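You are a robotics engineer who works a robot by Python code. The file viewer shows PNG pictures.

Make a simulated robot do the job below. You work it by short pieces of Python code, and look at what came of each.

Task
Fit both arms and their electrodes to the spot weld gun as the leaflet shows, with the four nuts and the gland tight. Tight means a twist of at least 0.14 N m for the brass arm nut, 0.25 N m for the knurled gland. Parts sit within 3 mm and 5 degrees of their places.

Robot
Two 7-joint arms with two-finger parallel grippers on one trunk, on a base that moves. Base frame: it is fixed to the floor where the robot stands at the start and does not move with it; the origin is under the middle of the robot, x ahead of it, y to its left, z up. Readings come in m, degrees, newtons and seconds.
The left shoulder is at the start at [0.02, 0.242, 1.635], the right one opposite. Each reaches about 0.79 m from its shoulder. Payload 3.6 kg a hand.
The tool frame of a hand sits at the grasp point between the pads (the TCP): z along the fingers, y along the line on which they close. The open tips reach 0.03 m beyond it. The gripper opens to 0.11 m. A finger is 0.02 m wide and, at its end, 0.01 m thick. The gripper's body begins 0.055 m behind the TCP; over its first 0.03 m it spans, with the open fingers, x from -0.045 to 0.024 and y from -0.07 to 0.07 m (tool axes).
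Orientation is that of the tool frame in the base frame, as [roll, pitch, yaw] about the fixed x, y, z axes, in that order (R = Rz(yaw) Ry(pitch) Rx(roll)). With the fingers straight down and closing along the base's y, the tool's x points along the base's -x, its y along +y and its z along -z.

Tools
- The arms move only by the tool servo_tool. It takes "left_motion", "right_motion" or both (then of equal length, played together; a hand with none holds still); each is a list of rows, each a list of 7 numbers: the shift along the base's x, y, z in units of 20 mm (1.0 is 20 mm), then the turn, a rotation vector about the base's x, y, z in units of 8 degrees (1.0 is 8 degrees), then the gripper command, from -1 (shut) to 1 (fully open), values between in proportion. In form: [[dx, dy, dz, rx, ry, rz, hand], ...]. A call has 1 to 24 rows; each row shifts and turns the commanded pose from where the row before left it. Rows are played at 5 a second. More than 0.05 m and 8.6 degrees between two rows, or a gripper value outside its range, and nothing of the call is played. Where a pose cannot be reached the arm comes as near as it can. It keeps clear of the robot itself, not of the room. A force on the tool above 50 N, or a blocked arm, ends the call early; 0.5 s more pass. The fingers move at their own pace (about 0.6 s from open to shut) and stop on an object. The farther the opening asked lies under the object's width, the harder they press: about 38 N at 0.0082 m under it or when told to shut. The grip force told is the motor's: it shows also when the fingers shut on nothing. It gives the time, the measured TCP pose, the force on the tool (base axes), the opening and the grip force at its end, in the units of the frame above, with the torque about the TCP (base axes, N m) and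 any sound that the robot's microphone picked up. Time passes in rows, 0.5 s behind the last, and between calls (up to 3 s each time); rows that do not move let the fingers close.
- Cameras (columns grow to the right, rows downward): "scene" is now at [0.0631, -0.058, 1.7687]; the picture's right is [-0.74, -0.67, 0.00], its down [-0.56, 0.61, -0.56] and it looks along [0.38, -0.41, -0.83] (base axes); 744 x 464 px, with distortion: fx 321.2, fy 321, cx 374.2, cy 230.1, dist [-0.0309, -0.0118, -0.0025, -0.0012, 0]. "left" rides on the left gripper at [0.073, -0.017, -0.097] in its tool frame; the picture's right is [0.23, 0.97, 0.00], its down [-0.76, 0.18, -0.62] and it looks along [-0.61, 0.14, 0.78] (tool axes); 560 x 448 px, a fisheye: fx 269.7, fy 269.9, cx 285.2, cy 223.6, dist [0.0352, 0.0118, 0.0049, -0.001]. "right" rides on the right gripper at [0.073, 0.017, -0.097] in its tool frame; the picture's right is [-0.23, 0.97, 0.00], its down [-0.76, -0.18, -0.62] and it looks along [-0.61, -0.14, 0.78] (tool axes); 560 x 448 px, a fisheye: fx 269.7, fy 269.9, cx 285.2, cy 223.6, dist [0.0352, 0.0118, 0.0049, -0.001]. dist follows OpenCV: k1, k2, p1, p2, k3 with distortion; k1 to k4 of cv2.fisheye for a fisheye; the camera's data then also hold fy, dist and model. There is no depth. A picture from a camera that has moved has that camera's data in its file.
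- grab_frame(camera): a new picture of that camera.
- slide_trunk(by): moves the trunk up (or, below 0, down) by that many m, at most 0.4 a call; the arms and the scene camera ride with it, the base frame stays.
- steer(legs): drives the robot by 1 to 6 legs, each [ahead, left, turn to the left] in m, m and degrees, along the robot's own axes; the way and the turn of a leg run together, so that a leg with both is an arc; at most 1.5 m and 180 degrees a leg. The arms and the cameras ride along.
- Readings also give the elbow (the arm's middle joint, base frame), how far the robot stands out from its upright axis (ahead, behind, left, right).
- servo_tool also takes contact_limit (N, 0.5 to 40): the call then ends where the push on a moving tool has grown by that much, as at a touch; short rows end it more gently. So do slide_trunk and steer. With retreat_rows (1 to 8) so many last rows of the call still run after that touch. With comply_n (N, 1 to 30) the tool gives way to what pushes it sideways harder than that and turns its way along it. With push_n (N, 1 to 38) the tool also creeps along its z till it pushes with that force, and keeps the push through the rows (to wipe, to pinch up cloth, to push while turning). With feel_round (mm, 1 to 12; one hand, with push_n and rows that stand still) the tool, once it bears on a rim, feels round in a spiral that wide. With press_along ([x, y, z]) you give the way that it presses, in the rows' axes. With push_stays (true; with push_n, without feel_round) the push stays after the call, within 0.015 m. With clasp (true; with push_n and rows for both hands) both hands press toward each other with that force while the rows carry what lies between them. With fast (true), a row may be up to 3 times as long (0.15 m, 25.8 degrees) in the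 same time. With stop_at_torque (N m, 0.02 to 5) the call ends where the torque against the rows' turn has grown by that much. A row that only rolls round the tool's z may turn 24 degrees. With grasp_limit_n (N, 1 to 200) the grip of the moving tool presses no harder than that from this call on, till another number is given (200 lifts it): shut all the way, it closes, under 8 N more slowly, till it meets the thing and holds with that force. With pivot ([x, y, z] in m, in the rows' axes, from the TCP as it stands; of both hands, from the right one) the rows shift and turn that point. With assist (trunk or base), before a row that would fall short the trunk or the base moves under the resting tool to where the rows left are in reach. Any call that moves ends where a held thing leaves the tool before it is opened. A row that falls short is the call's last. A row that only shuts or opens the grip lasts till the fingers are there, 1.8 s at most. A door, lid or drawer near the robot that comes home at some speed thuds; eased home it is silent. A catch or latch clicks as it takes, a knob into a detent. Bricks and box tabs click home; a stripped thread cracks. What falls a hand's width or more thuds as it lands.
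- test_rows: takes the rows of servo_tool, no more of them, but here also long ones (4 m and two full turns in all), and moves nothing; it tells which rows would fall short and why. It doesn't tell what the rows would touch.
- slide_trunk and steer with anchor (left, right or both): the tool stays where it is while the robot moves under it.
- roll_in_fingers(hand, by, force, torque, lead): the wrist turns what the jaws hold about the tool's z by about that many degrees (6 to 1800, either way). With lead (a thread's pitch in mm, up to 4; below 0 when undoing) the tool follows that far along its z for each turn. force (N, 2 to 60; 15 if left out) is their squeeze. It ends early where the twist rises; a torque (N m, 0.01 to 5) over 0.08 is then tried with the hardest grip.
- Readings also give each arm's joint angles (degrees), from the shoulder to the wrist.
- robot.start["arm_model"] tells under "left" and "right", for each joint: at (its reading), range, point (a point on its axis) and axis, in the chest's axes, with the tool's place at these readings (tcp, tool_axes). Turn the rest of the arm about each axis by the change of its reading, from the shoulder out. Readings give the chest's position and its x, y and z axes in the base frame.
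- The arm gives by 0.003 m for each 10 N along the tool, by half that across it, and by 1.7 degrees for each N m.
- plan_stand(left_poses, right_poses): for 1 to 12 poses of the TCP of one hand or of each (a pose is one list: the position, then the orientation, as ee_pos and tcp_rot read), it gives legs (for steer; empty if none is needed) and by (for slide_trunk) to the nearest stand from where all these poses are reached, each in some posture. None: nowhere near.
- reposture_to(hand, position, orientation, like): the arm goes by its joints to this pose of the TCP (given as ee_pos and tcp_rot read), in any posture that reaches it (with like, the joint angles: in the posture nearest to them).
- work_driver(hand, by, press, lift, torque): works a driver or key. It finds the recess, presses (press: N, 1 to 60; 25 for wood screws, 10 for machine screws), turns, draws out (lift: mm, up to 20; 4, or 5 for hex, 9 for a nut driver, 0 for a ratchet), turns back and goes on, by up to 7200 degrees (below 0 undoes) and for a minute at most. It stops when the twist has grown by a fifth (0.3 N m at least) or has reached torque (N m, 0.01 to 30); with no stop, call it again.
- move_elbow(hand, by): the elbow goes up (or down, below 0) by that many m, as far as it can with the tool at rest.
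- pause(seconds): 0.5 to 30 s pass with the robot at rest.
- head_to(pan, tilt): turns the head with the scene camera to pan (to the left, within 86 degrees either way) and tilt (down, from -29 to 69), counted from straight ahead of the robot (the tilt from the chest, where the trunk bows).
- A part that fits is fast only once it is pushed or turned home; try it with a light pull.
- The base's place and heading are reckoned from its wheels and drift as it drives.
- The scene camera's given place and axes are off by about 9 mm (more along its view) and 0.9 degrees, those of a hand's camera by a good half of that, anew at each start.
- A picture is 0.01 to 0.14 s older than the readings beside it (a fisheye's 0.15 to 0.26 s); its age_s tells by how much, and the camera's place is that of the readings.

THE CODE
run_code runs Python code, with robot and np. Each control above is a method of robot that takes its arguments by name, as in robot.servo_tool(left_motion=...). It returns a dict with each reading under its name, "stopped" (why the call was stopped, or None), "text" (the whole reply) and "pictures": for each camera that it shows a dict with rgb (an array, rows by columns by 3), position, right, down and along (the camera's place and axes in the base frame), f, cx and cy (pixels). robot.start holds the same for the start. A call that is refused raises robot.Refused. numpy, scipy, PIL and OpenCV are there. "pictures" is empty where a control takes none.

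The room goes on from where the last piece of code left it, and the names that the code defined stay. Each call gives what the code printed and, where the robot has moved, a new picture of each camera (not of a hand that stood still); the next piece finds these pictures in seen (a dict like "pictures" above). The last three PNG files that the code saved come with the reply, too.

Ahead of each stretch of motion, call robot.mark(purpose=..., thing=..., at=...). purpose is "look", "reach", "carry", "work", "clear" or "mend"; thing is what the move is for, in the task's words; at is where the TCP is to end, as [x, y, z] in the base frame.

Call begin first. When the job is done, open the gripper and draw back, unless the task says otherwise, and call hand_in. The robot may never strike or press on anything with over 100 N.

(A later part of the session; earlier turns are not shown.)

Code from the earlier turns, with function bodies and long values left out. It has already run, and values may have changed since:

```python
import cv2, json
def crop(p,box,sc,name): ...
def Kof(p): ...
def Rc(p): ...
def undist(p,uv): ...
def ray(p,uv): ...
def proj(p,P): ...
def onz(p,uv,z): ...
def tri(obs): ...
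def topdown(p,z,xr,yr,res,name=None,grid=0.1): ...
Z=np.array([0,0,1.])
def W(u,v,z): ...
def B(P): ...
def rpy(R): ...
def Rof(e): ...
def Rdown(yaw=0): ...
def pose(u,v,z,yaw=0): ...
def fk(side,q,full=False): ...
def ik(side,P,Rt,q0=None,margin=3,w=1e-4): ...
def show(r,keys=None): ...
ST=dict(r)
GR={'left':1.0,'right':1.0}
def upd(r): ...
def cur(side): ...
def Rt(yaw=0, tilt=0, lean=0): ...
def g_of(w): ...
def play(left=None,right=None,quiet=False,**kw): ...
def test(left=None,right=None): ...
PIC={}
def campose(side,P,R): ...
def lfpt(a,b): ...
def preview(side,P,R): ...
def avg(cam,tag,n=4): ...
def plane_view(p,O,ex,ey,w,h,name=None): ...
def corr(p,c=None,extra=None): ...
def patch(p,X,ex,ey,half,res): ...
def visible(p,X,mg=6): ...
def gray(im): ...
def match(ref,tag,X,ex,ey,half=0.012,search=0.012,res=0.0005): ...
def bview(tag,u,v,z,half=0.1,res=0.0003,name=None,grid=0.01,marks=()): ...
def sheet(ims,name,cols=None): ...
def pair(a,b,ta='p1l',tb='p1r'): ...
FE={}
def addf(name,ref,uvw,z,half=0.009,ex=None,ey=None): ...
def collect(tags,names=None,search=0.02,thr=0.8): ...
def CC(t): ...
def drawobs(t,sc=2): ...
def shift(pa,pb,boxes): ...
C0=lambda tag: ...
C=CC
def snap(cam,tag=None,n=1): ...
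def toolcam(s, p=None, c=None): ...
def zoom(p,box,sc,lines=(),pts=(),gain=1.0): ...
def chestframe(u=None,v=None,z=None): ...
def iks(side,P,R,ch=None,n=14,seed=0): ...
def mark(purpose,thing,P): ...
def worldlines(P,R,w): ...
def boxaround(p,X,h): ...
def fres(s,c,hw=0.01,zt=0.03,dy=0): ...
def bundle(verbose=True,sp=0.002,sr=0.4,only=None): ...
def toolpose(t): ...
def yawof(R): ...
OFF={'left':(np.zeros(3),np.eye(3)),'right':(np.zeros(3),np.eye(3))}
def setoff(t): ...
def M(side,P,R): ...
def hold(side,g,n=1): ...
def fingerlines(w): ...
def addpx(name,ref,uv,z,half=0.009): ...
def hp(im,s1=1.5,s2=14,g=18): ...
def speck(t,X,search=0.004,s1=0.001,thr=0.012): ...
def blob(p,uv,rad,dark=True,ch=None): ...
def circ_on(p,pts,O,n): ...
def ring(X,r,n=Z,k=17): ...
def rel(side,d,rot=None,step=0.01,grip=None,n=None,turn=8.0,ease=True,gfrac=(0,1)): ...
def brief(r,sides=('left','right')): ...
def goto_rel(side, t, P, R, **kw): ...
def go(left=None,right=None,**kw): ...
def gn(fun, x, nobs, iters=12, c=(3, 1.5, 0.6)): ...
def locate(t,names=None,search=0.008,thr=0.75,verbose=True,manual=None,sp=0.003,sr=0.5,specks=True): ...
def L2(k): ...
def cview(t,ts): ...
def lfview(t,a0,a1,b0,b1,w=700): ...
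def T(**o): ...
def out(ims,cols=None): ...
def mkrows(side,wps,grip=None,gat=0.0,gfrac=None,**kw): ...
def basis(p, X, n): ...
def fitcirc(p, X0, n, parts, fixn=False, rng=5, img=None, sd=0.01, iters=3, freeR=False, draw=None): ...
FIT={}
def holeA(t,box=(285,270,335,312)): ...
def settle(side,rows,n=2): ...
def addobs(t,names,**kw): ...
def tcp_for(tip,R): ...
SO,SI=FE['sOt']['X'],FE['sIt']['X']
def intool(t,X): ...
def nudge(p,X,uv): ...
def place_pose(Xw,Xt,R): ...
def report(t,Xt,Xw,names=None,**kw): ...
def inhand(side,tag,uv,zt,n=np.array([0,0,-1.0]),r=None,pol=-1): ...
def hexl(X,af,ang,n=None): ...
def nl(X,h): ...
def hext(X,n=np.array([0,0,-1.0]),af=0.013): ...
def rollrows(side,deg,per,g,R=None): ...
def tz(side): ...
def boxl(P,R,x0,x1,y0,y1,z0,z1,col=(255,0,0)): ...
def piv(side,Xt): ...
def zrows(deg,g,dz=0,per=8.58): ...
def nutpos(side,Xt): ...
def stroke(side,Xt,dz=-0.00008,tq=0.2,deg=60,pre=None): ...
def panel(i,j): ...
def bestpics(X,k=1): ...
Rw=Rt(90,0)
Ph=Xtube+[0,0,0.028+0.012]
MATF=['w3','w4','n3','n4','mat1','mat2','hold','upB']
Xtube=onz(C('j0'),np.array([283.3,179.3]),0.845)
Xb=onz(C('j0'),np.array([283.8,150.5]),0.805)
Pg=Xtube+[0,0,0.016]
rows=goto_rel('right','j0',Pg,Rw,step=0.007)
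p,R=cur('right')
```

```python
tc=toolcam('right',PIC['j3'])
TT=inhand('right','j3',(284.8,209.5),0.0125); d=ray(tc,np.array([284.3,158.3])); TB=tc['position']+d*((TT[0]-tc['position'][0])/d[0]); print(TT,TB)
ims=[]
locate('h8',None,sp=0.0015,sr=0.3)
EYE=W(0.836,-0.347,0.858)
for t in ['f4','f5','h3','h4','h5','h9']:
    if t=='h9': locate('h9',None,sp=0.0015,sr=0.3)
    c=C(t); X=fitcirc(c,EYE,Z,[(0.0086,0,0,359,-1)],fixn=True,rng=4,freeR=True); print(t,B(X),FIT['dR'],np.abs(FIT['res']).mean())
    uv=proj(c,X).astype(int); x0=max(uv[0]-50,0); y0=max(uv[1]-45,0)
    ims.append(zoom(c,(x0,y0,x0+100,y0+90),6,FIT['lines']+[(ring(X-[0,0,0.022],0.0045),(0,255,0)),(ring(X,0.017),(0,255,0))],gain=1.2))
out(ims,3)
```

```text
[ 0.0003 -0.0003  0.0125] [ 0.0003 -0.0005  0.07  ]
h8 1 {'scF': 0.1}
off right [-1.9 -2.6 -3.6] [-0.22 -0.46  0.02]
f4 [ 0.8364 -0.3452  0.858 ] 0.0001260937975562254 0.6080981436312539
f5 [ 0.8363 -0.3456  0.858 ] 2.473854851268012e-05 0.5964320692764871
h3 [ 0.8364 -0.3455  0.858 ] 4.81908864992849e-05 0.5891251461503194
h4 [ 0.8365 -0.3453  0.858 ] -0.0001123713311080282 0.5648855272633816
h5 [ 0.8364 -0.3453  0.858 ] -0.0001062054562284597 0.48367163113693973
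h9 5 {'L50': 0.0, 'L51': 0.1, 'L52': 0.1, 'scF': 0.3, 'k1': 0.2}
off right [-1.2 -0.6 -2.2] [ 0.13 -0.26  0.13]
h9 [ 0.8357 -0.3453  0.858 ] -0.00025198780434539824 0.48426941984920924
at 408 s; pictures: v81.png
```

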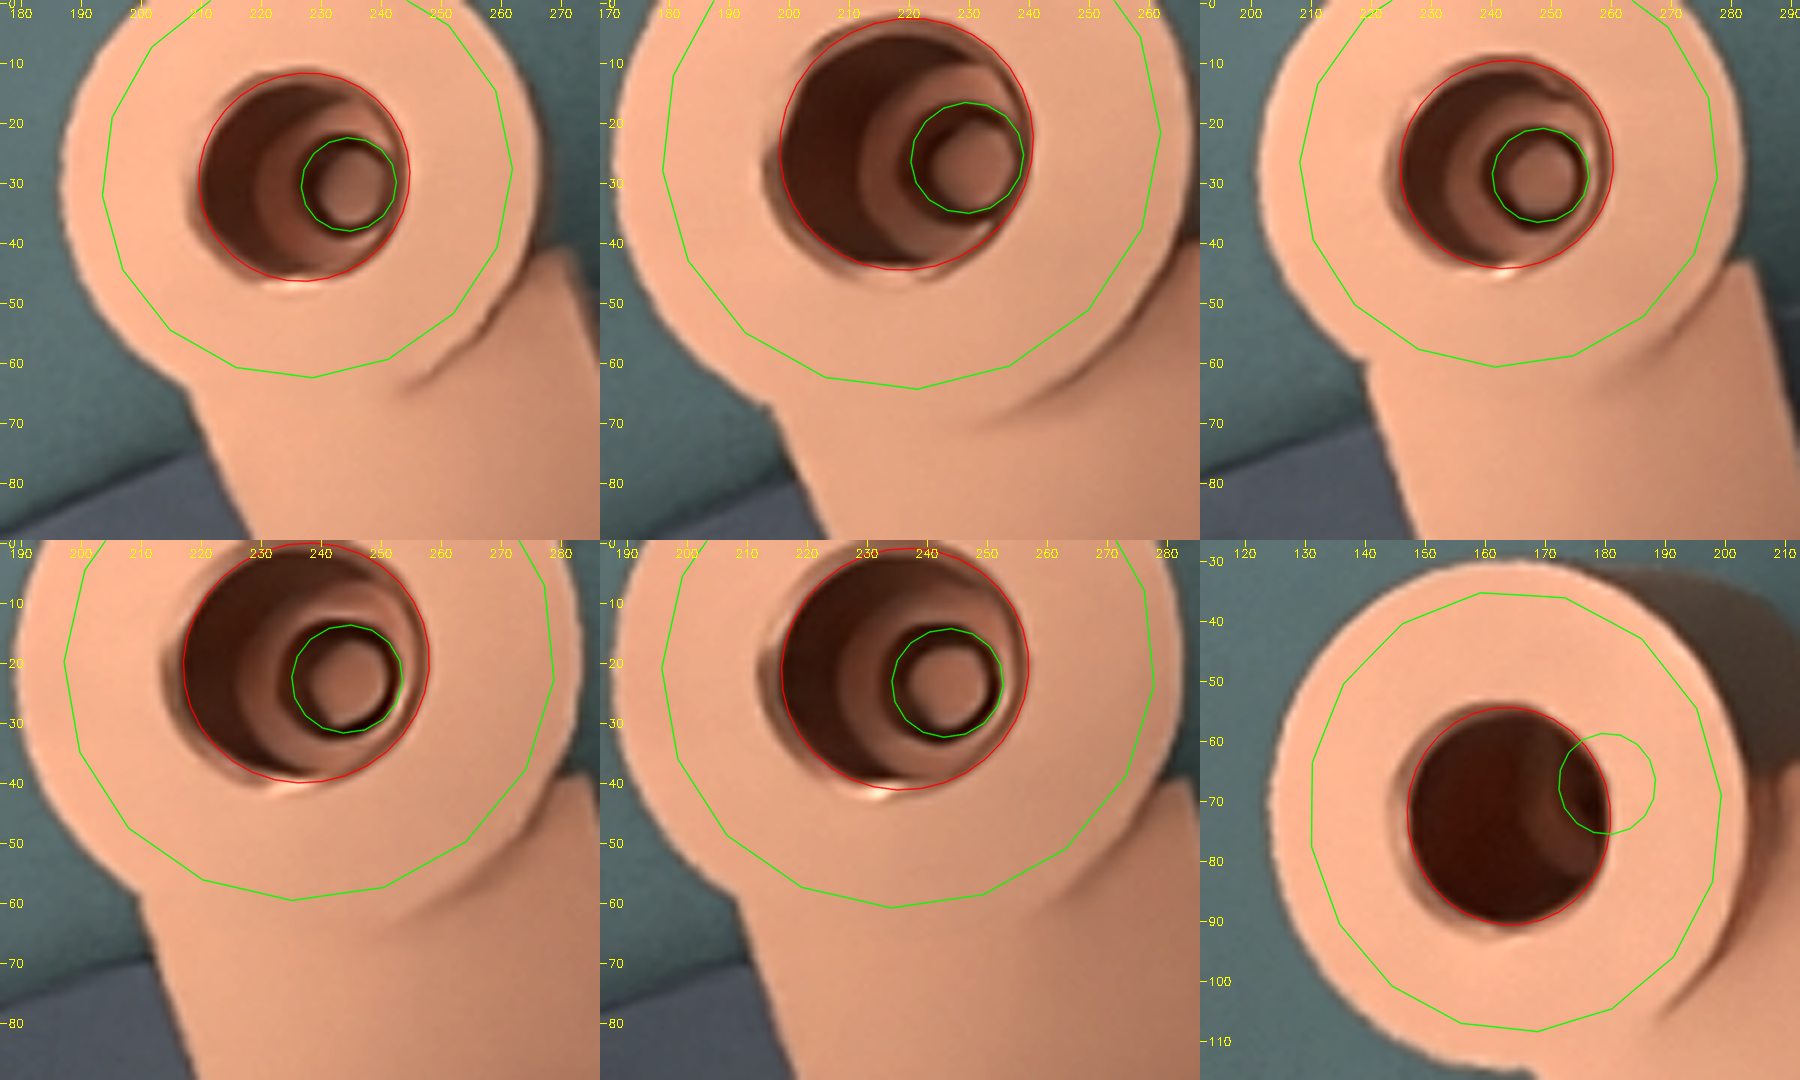

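```python
EYE=W(0.8366,-0.3453,0.858); Rp=Rt(90,0)
OFF['right']=(W(-0.0013,0.0,-0.001),np.eye(3))
Ph=place_pose(EYE+[0,0,0.006],TB,Rp)-OFF['right'][0]; p,R=cur('right')
mark('carry','brass tube',Ph)
rows=mkrows('right',[(p+W(0.01,0.02,0.035),Rp),(Ph+W(-0.025,-0.045,0.016),Rp),(Ph+W(-0.003,-0.005,0.01),Rp),(Ph,Rp)],step=0.03)
r=go(right=settle('right',rows))
snap('right','j4',2); snap('scene','j4s',2)
e=report('j4',TB,EYE,None)
c=C('j4'); P,R=toolpose('j4')
L=[(ring(EYE,0.0088),(255,0,0)),(ring(EYE,0.02),(255,0,0)),(ring(P+R@TB,0.0025),(0,255,0)),(ring(SO,0.003),(255,0,0))]
out([zoom(c,(235,110,335,230),8,gain=1.2),zoom(c,(235,110,335,230),8,L,gain=1.2)],2)
```

```text
right uvz [ 0.8374 -0.3438  0.9351] yaw 90.3 z_t [-0.     0.003 -1.   ] F [ 0.2 -0.8  0.5] T [-0.01 -0.01 -0.03] w 0.006 gf 20.0 q [67, 18, -74, 75, 98, -109, -2] elb [ 0.65 -0.56  1.14]
 t 410.5 stopped:  {'left_mean force': [0.03, -0.04, -0.18], 'right_mean force': [0.6, 0.09, -0.44], 'stops so far': '1, the hardest at 66 N'}
j4 12 {'L20': 0.3, 'L40': 0.1, 'L41': 0.1, 'L42': 0.2, 'L50': 0.1, 'L51': 0.1, 'scN': 0.3, 'mat1': 0.3, 'mat2': 0.4, 'k2': 0.3, 'k4': 0.4, 'k5': 0.3}
off right [-2.  -1.2 -2.2] [ 0.07 -0.01  0.07]
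part - target (mm) [-0.7   0.31  4.91]
at 411 s; pictures: scene, right, v82.png
```

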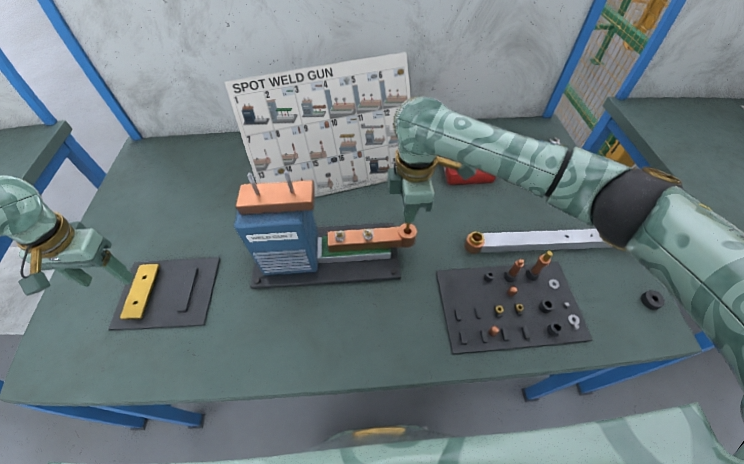

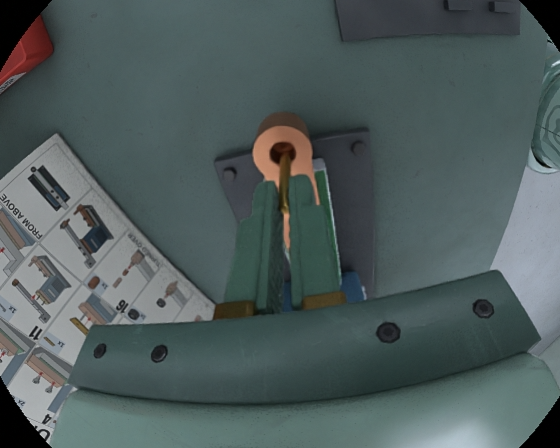

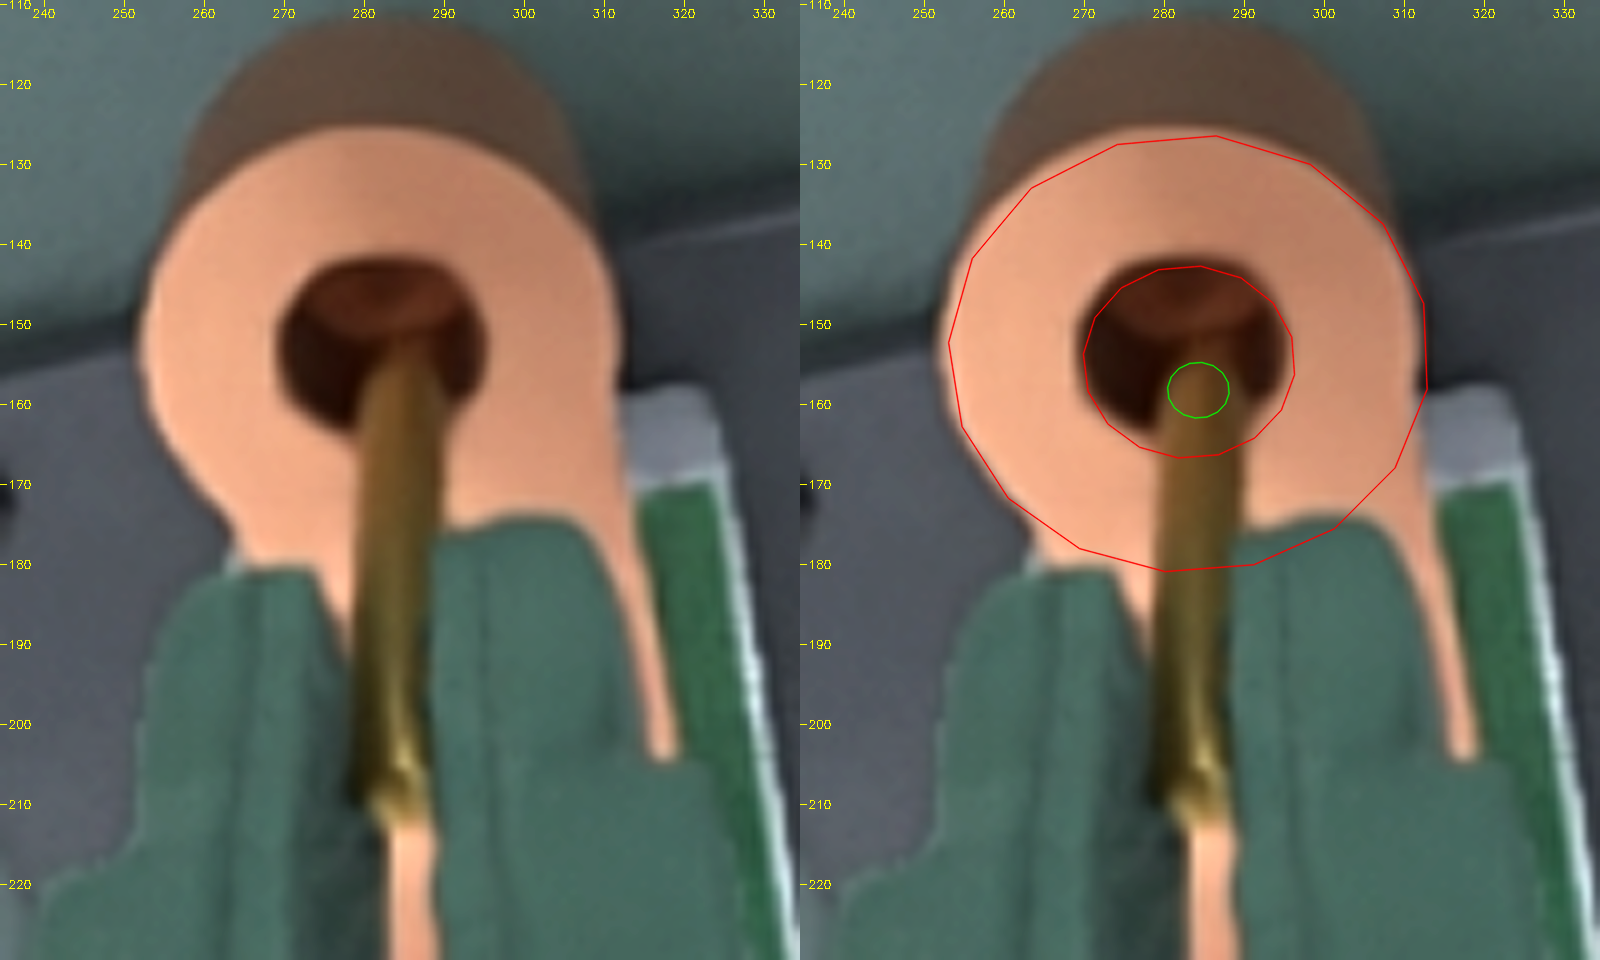

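```python
EYE=W(0.8366,-0.3453,0.856)
p,R=cur('right'); mark('carry','brass tube',p+W(0.0012,-0.0004,-0.038))
rows=rel('right',(0.0012,-0.0004,-0.02),n=4,ease=False)+[[0,0,-0.1,0,0,0,GR['right']] for i in range(12)]
r=go(right=settle('right',rows),contact_limit=3)
snap('right','j5',2)
FE['eye']=dict(X=EYE)
e=report('j5',TB,EYE,None)
c=C('j5'); P,R=toolpose('j5')
L=[(ring(EYE,0.0088),(255,0,0)),(ring(EYE,0.02),(255,0,0)),(ring(P+R@TB,0.0025),(0,255,0)),(ring(SO,0.003),(255,0,0))]
out([zoom(c,(235,120,335,240),8,gain=1.2),zoom(c,(235,120,335,240),8,L,gain=1.2)],2)
```

```text
right uvz [ 0.8388 -0.3463  0.8962] yaw 90.3 z_t [-0.     0.002 -1.   ] F [-1.   0.1  0.3] T [-0.11  0.03  0.01] w 0.006 gf 20.0 q [64, 16, -74, 70, 93, -103, -7] elb [ 0.64 -0.55  1.12]
 t 414.2 stopped: stopped in row 16 (right hand): the force on the tool changed by as much as was asked; the {'stops so far': '1, the hardest at 66 N'}
j5 8 {'L40': 0.2, 'L41': 0.1, 'L42': 0.2, 'L50': 0.4, 'mat1': 0.6, 'k2': 3.8, 'k4': 0.3, 'k5': 0.5}
off right [-2.5  1.  -1.7] [ 0.04 -0.01  0.01]
part - target (mm) [  0.3   -0.03 -31.51]
at 414 s; pictures: scene, right, v83.png
```

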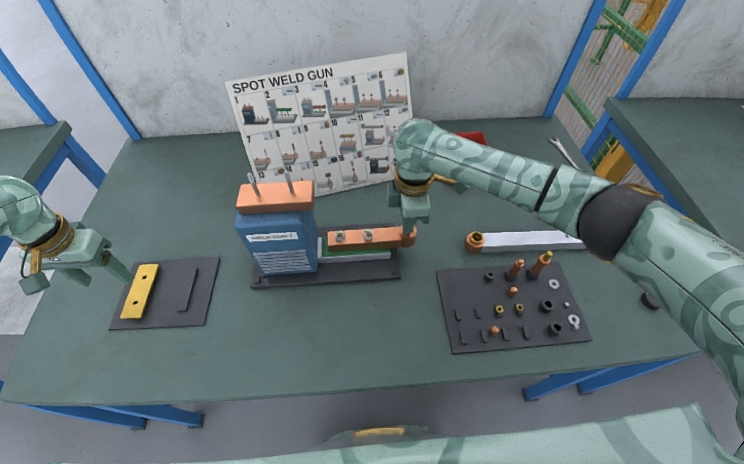

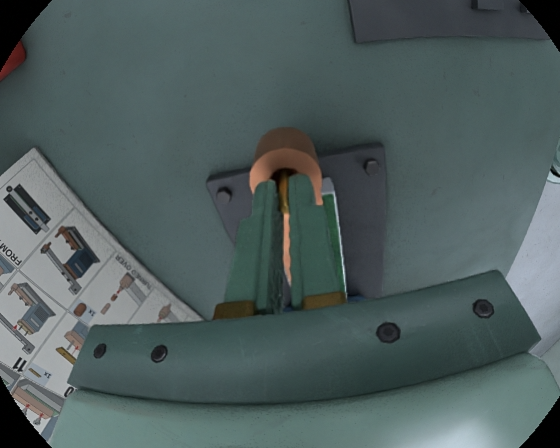

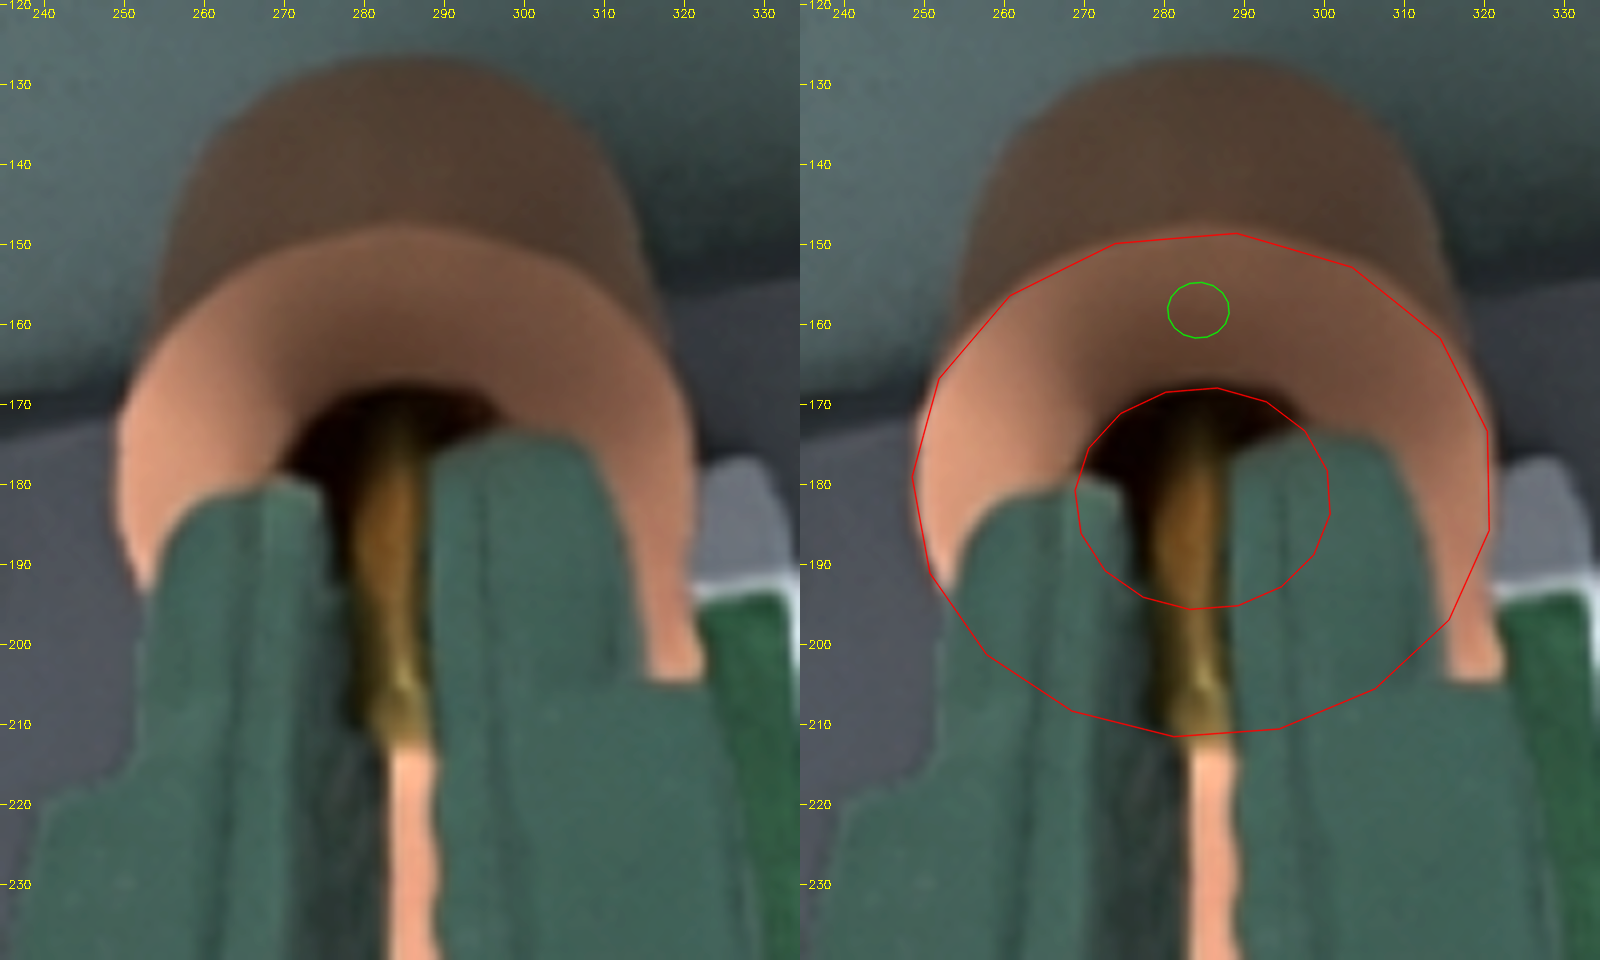

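```python
p,R=cur('right'); mark('work','brass tube',p-[0,0,0.002])
r=play(right=hold('right',-1,7),push_n=14)
snap('right','j6',2)
e=report('j6',TB,EYE,None)
c=C('j6'); P,R=toolpose('j6')
out([zoom(C('j5'),(235,120,335,240),8,gain=1.2),zoom(c,(235,120,335,240),8,gain=1.2)],2)
```

```text
right uvz [ 0.8393 -0.3433  0.8948] yaw 90.4 z_t [-0.002  0.005 -1.   ] F [-1.9 -1.3 13.5] T [-0.03  0.15  0.  ] w 0.0061 gf 20.2 q [64, 16, -74, 69, 92, -103, -8] elb [ 0.64 -0.55  1.12]
 t 415.9 stopped:  {'left_mean force': [-0.05, 0.01, -0.1], 'right_mean force': [-1.59, -0.64, 11.44], 'stops so far': '1, the hardest at 66 N'}
j6 9 {'L40': 0.1, 'L41': 0.1, 'L42': 0.1, 'L50': 0.3, 'scN': 1.3, 'mat1': 0.9, 'k2': 0.3, 'k4': 0.4, 'k5': 0.8}
off right [-2.5  0.  -1.2] [-0.07 -0.17 -0.04]
part - target (mm) [  0.87   2.01 -32.35]
at 416 s; pictures: scene, v84.png
```

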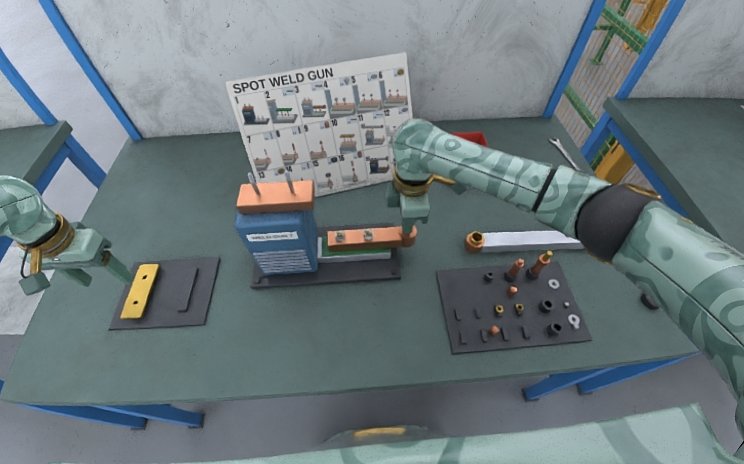

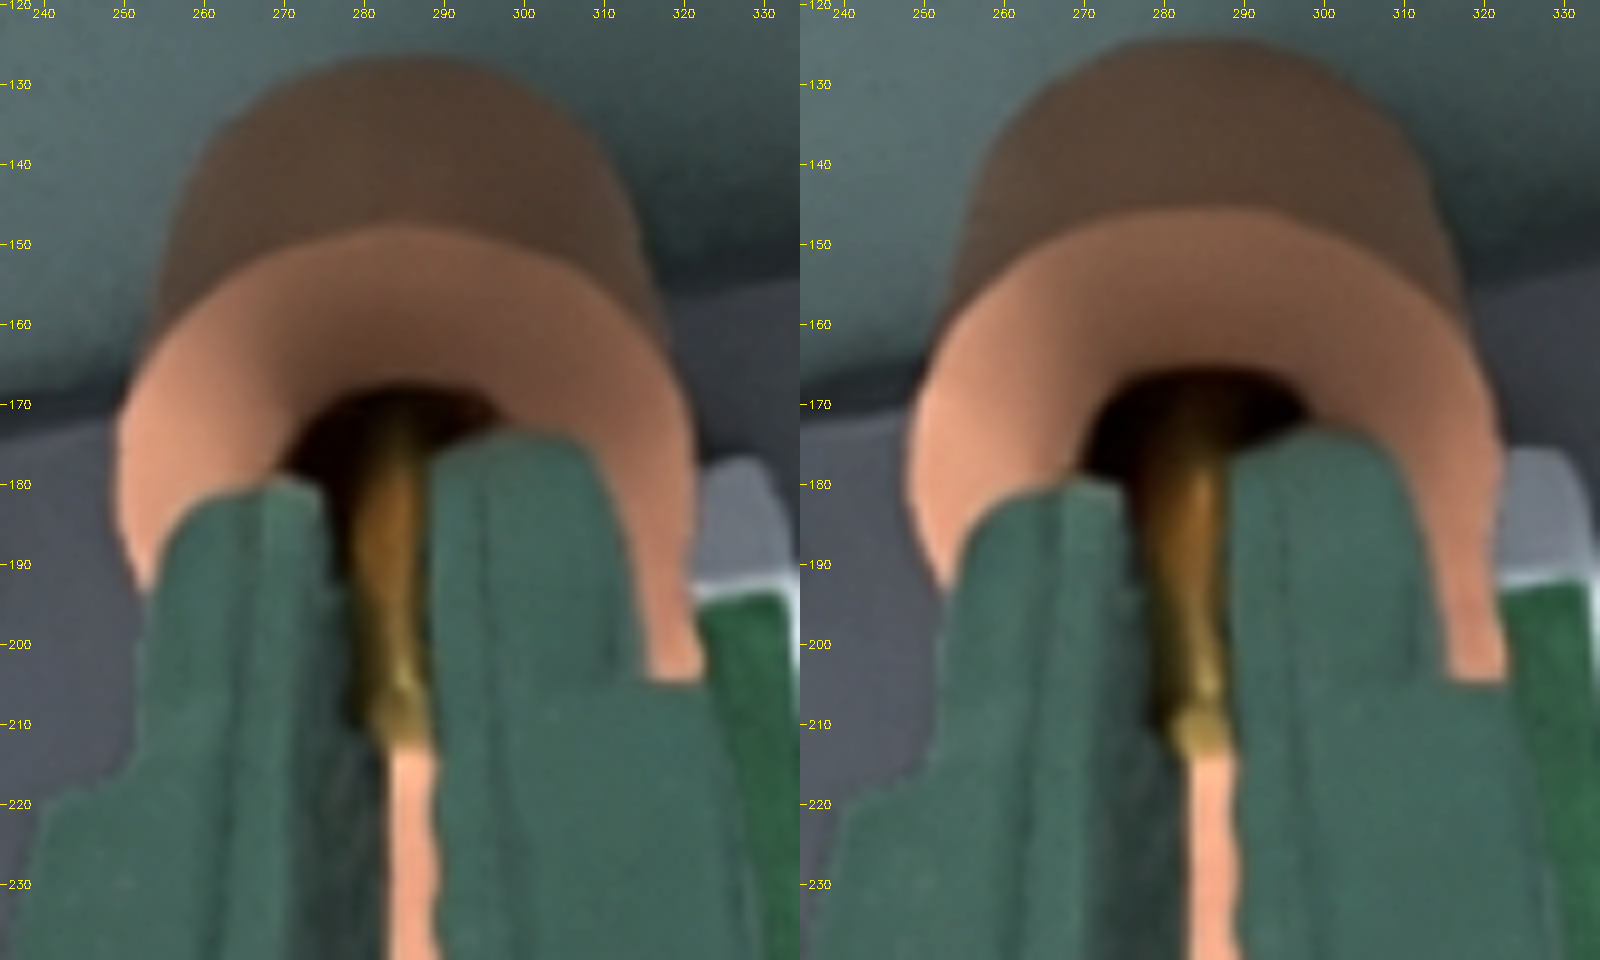

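```python
p,R=cur('right'); mark('clear','brass tube',p+[0,0,0.03])
r=play(right=rel('right',(-0.0005,0,0.003),n=2,ease=False))
snap('right','j7',1)
play(right=hold('right',g_of(0.032),1),quiet=True)
p,R=cur('right')
Xsh=onz(C('j1'),np.array([255.7,108.7]),0.854); Xsh0=onz(C('j0'),np.array([257.2,95.7]),0.854); print(B(Xsh),B(Xsh0))
Xsh=(Xsh+Xsh0)/2
Rw=Rt(90,0); Ph=Xsh+[0,0,0.028+0.012]-W(-0.002,-0.0005,-0.001)
r=go(right=settle('right',mkrows('right',[(p+[0,0,0.026],R)],step=0.013)[:],1))
snap('right','j8',1)
mark('reach','lower shank',Ph)
p,R=cur('right')
r=go(right=settle('right',mkrows('right',[(p+W(-0.02,-0.05,0.006),R),(Ph+W(0.005,0.012,0.022),Rw),(Ph,Rw)],step=0.035)))
snap('right','k0',2); snap('scene','k0s',2)
OFF['right']=(W(-0.002,-0.0005,-0.001),np.eye(3))
locate('k0',MATF)
out([zoom(C('j8'),(235,120,335,240),7,[ring(EYE,0.0088),ring(EYE+[0,0,0.0255],0.0025)],gain=1.2),zoom(C('k0'),(200,40,380,240),4.2,[ring(Xsh,0.005),ring(Xsh-[0,0,0.049],0.008)],gain=1.2)])
```

```text
right uvz [ 0.8389 -0.3434  0.8948] yaw 90.4 z_t [-0.     0.005 -1.   ] F [-0.3  0.2  7.3] T [-0.02  0.05 -0.02] w 0.006 gf 19.8 q [64, 16, -74, 69, 92, -103, -7] elb [ 0.64 -0.55  1.12]
 t 416.3 stopped:  {'stops so far': '1, the hardest at 66 N'}
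[ 0.7445 -0.5658  0.854 ] [ 0.7453 -0.5662  0.854 ]
right uvz [ 0.8382 -0.3455  0.9159] yaw 90.4 z_t [-0.002  0.003 -1.   ] F [ 0.9 -0.   0.2] T [ 0.   -0.01  0.02] w 0.0317 gf 0.1 q [66, 17, -74, 73, 96, -106, -4] elb [ 0.64 -0.56  1.13]
 t 418.3 stopped:  {'stops so far': '1, the hardest at 66 N'}
right uvz [ 0.7462 -0.5653  0.8971] yaw 89.7 z_t [ 0.002 -0.005 -1.   ] F [-0.3  0.4 -0.4] T [-0.02  0.02 -0.01] w 0.0317 gf 0.0 q [52, 56, -69, 102, 94, -96, -17] elb [ 0.52 -0.74  1.15]
 t 420.6 stopped:  {'left_mean force': [-0.44, -0.03, 0.28], 'right_mean force': [-0.26, 0.09, -0.33], 'stops so far': '1, the hardest at 66 N'}
k0 2 {'mat1': 0.4, 'hold': 0.3}
off right [-0.2  6.5 -2.8] [-0.29 -0.58  0.43]
at 421 s; pictures: scene, right, v85.png
```

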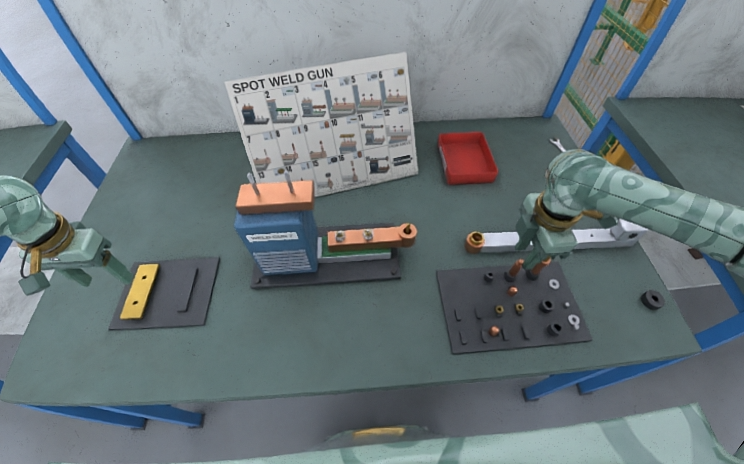

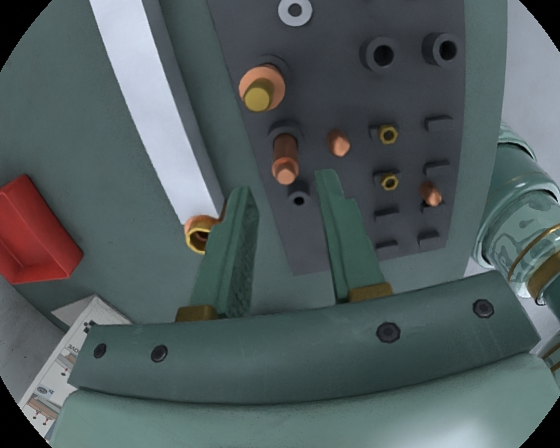

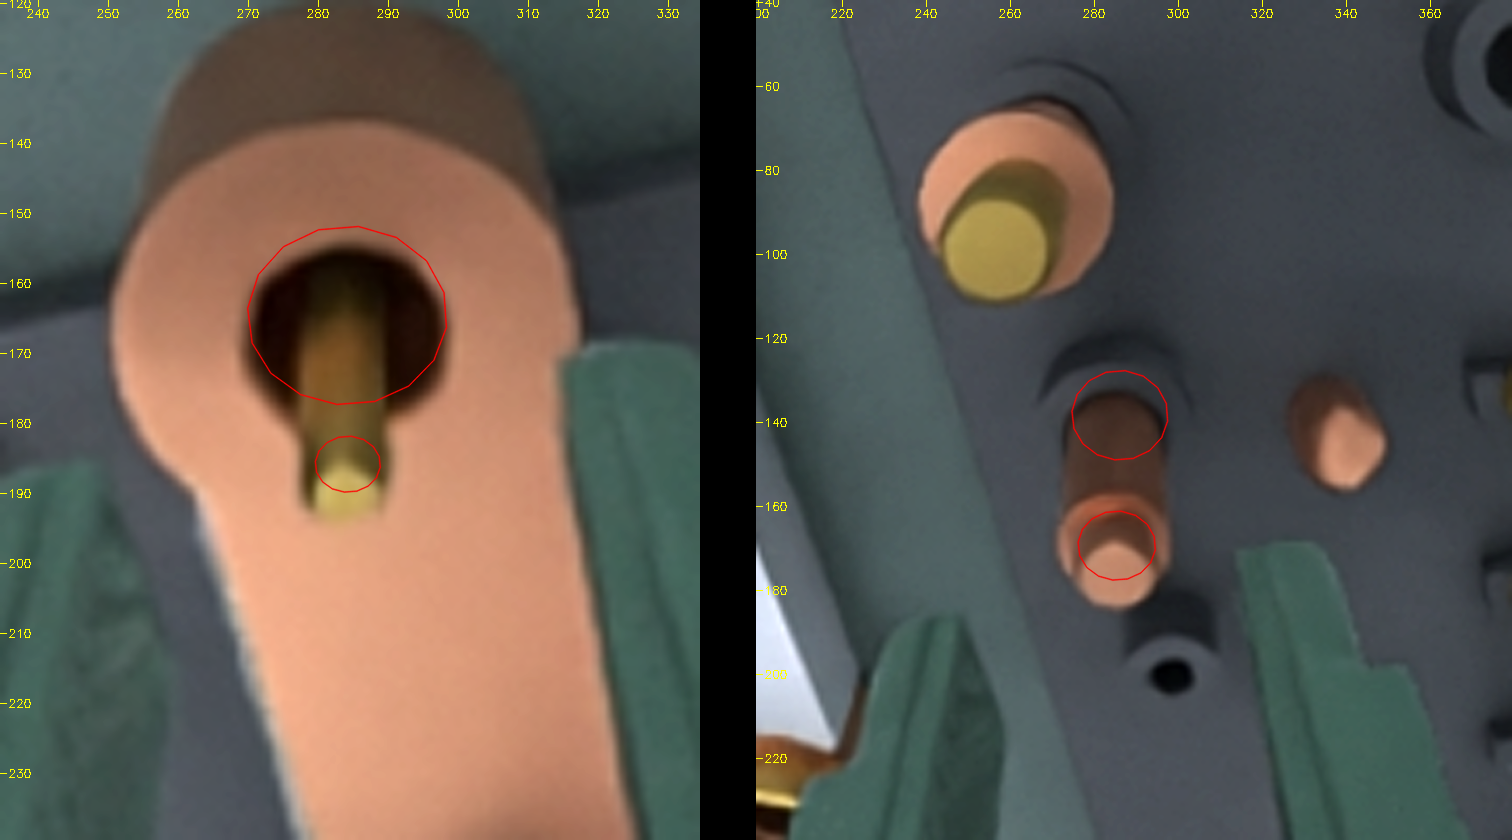

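```python
def hole_px(t,uv,rad=7):
    cs=blob(PIC[t],uv,rad); e=cv2.fitEllipse(cs.astype(np.float32)); return np.array(e[0])
MATF=['w3','w4','n3','n4','mat1']
mm={'n3c':hole_px('k0',(390,182),6),'n4c':hole_px('k0',(388,133),6),'w3':hole_px('k0',(295,11),9)}; print(mm)
PIC['k0'].pop('d0'); OFF['right']=(W(-0.002,-0.0005,-0.001),np.eye(3))
locate('k0',['mat1'],sp=0.0015,sr=0.3,manual=mm)
for t,mm in {'j0':{'n3c':(392,131),'n4c':(388,71)},'j1':{'n3c':(409,144),'n4c':(406,77)}}.items():
    mm={k:hole_px(t,v,6) for k,v in mm.items()}; PIC[t].pop('d0'); OFF['right']=(W(-0.002,-0.0005,-0.001),np.eye(3)); locate(t,['mat1'],sp=0.0015,sr=0.3,manual=mm)
print('shank top',T(k0=(285,176),j0=(257.2,95.7),j1=(255.7,108.7),f3=(145.5,310.5)))
print('upper shank top',T(k0=(256.5,99),f3=(67.5,341.5)))
Xsh=W(*T(k0=(285,176),j0=(257.2,95.7),j1=(255.7,108.7),f3=(145.5,310.5))[0])
Xus=W(*T(k0=(256.5,99),f3=(67.5,341.5))[0])
L=[ring(Xsh,0.0049),ring(Xsh-[0,0,0.010],0.008),ring(Xsh-[0,0,0.010],0.006),ring(Xsh-[0,0,0.049],0.008),ring(Xus,0.005),ring(Xus-[0,0,0.022],0.011),ring(Xus-[0,0,0.034],0.011),ring(Xus-[0,0,0.073],0.008)]
out([zoom(C('k0'),(220,50,360,210),6,L,gain=1.2),zoom(C('f3'),(40,190,220,350),6,L,gain=1.2)])
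```

```text
{'n3c': array([389.7478, 183.0164]), 'n4c': array([388.2492, 135.0403]), 'w3': array([294.536 ,   9.6292])}
k0 4 {'mat1': 0.2, 'n3c': 0.4, 'n4c': 0.2, 'w3': 0.0}
off right [-1.6  0.9 -0.5] [ 0.21 -0.16 -0.06]
j0 3 {'mat1': 0.1, 'n3c': 0.1, 'n4c': 0.1}
off right [-2.1 -0.6  0.1] [ 0.25 -0.22 -0.06]
j1 3 {'mat1': 0.0, 'n3c': 0.1, 'n4c': 0.1}
off right [-2.1 -0.1 -1.8] [ 0.04 -0.22  0.09]
shank top (array([ 0.7453, -0.5655,  0.8544]), [1.7, 1.5, 1.8, 3.1])
upper shank top (array([ 0.7454, -0.6151,  0.8791]), [3.4, 2.3])
at 421 s; pictures: v86.png
```

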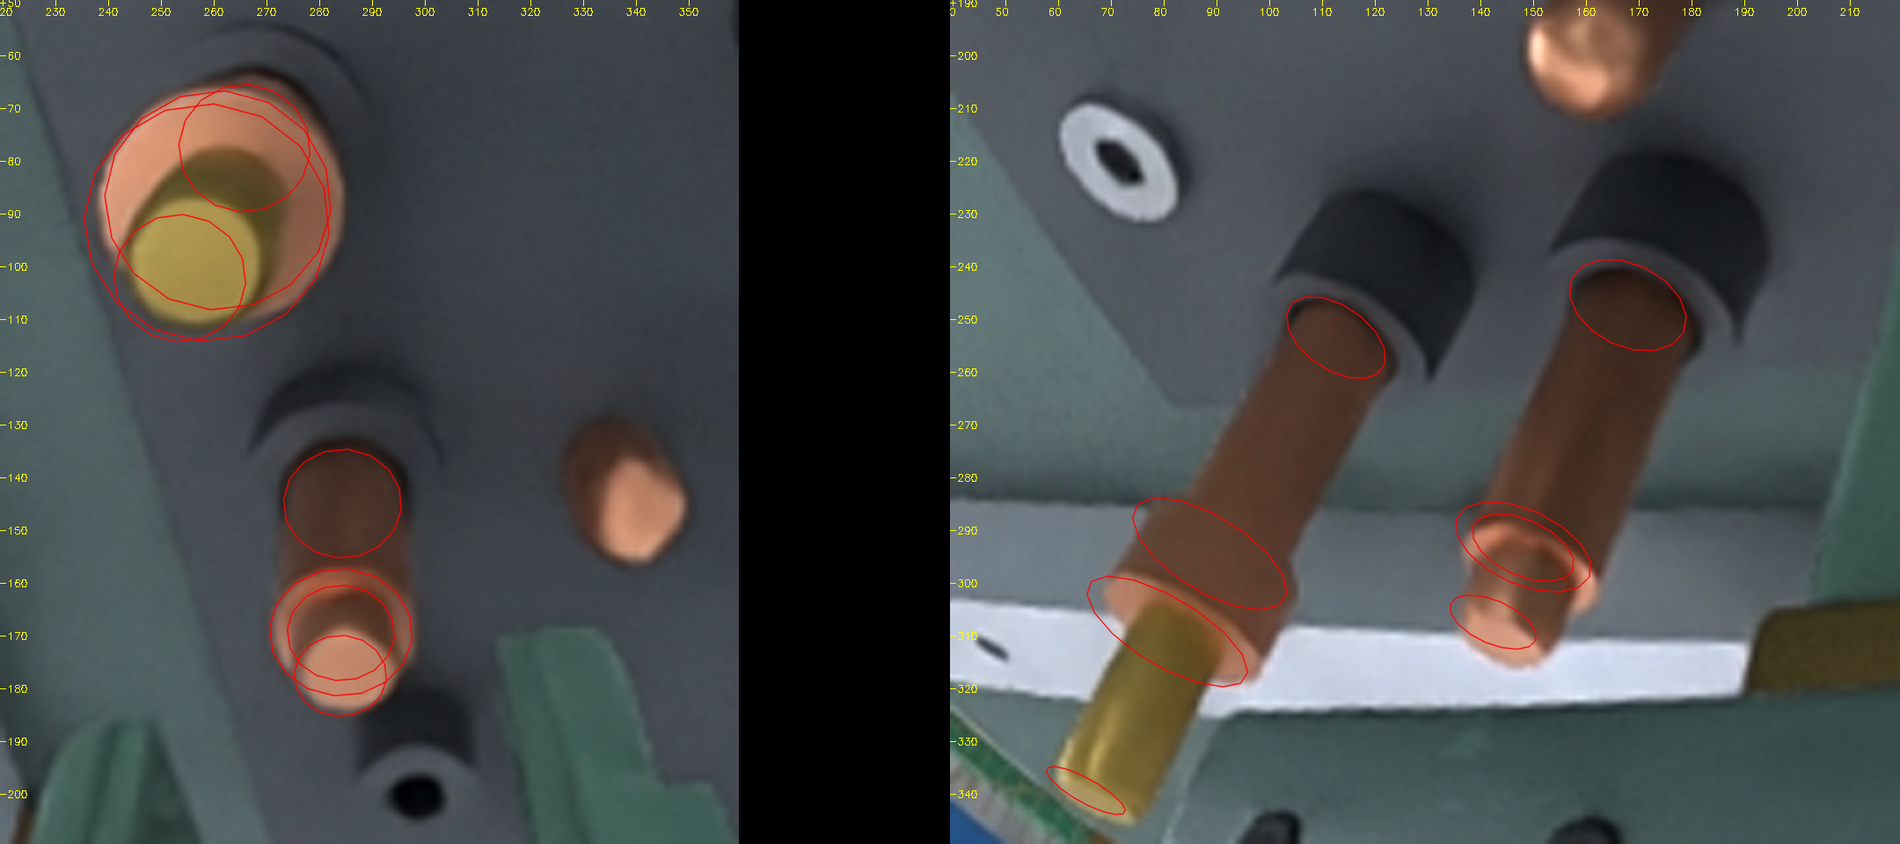

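```python
OFF['right']=(W(-0.002,0.0008,-0.001),np.eye(3)); locate('f3',['w3','w4','n1','n2','n3','n4','mat1'],sp=0.0015,sr=0.3)
a=T(k0=(285,176),j0=(257.2,95.7),j1=(255.7,108.7),f3=(145.5,310.5)); b=T(k0=(256.5,99),f3=(67.5,341.5)); print(a,b)
Xsh=W(*a[0]); Xus=W(*b[0])
Pg=Xsh+[0,0,0.001]; mark('reach','lower shank',Pg)
rows=goto_rel('right','k0',Pg,Rw,step=0.01)
r=go(right=settle('right',rows),contact_limit=4)
snap('right','k1',2)
OFF['right']=(toolpose('k0')[0]-PIC['k0']['tcp'],np.eye(3))
locate('k1',MATF,sp=0.0015,sr=0.3)
L=[ring(Xsh,0.0049),ring(Xsh-[0,0,0.010],0.008),ring(Xsh-[0,0,0.049],0.008),ring(Xus,0.005)]
out([zoom(C('k1'),(200,60,380,260),5,L,gain=1.2)]); print(intool('k1',Xsh))
```

```text
f3 7 {'w3': 0.2, 'w4': 0.3, 'n1': 0.0, 'n2': 0.2, 'n3': 0.1, 'n4': 0.4, 'mat1': 1.9}
off right [-2.4  0.2 -1.6] [ 0.18 -0.2   0.16]
(array([ 0.7449, -0.5657,  0.8538]), [0.7, 0.5, 0.8, 0.6]) (array([ 0.7444, -0.6157,  0.8784]), [0.8, 0.5])
right uvz [ 0.7471 -0.5662  0.8549] yaw 89.7 z_t [-0.    -0.005 -1.   ] F [-0.2  0.6  0.3] T [-0.04  0.01  0.03] w 0.0317 gf 0.0 q [49, 53, -69, 96, 88, -90, -22] elb [ 0.52 -0.73  1.13]
 t 422.9 stopped:  {'left_mean force': [0.1, -0.09, 0.22], 'right_mean force': [0.25, -0.43, -0.7], 'stops so far': '1, the hardest at 66 N'}
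no features
[ 0.0017 -0.0001  0.0002]
at 423 s; pictures: scene, right, v87.png
```

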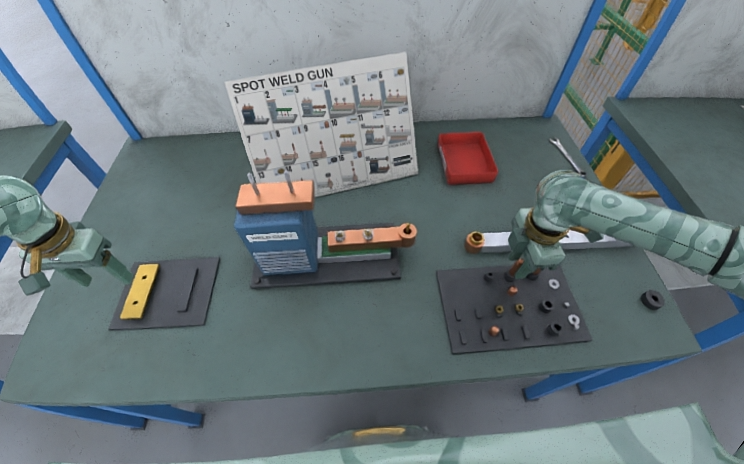

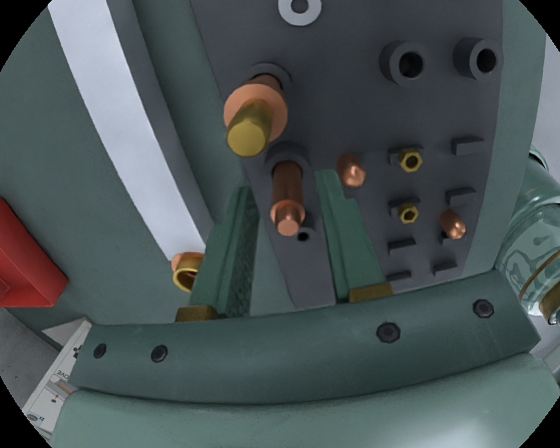

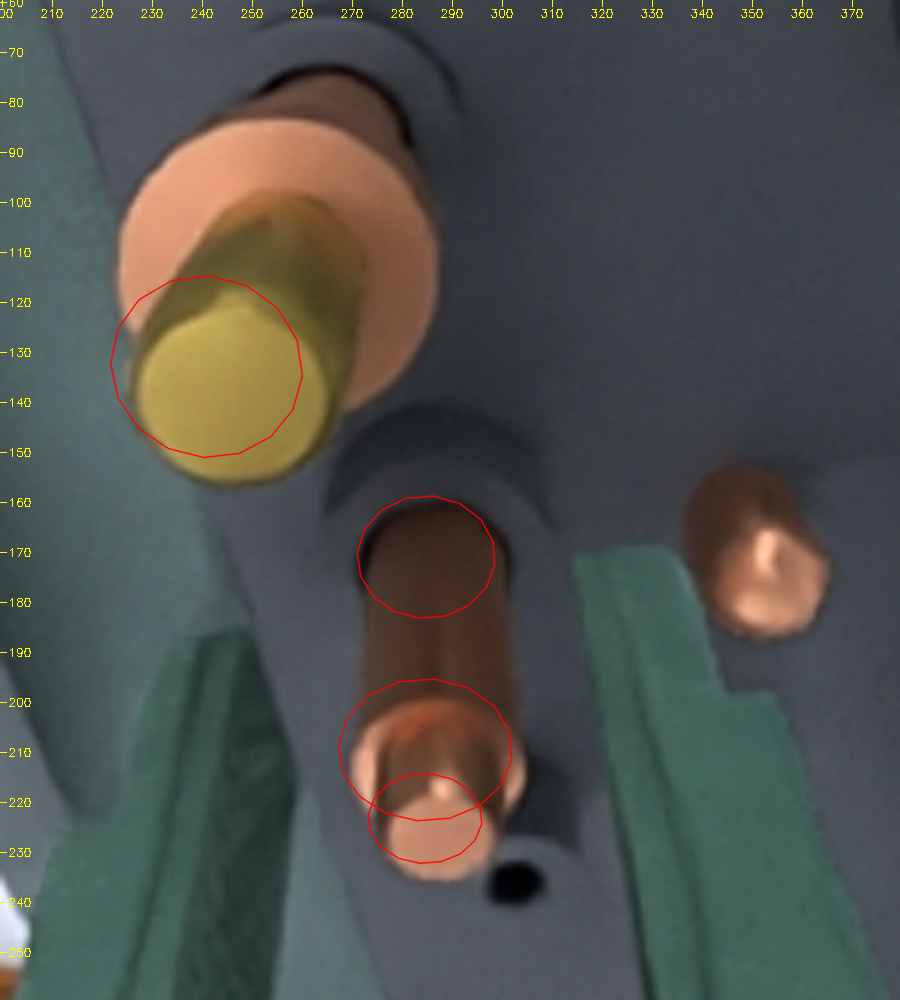

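```python
print(inhand('right','k1',(287.8,226.5),0.0002))
r=play(right=rel('right',(-0.0015,0,0),n=1,ease=False)+hold('right',g_of(0.022),1)+hold('right',-1,1),grasp_limit_n=36)
snap('right','k2',2)
assert 0.013<ST['right_grip_width']<0.0175
p,R=cur('right'); mark('carry','lower shank',p+[0,0,0.03])
r=go(right=settle('right',rel('right',(0,0,0.028),step=0.005,ease=False)),contact_limit=8)
snap('right','k3',2); snap('scene','k3s',2)
out([zoom(C('k2'),(250,130,325,250),7,gain=1.6),zoom(C('k3'),(250,130,325,250),7,gain=1.6),zoom(C('k3s'),(490,225,550,295),11,gain=1.3)],3)
```

```text
[-0.0003  0.0009  0.0002]
right uvz [ 0.7441 -0.5646  0.856 ] yaw 89.9 z_t [-0.    -0.005 -1.   ] F [-0.1 -0.3  0.2] T [-0.02  0.03  0.03] w 0.0151 gf 37.9 q [49, 54, -69, 96, 88, -90, -21] elb [ 0.52 -0.73  1.13]
 t 424.0 stopped:  {'left_mean force': [-0.09, -0.21, 0.29], 'right_mean force': [-0.08, -0.27, 0.52], 'stops so far': '1, the hardest at 66 N'}
right uvz [ 0.7463 -0.5669  0.8828] yaw 89.9 z_t [-0.    -0.005 -1.   ] F [ 0.  -0.3 -1.4] T [ 0.01 -0.04  0.01] w 0.0151 gf 38.3 q [51, 56, -69, 100, 92, -94, -19] elb [ 0.52 -0.73  1.14]
 t 425.8 stopped:  {'left_mean force': [-0.26, 0.02, 0.52], 'right_mean force': [0.25, -0.09, -0.62], 'stops so far': '1, the hardest at 66 N'}
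at 426 s; pictures: scene, right, v88.png
```

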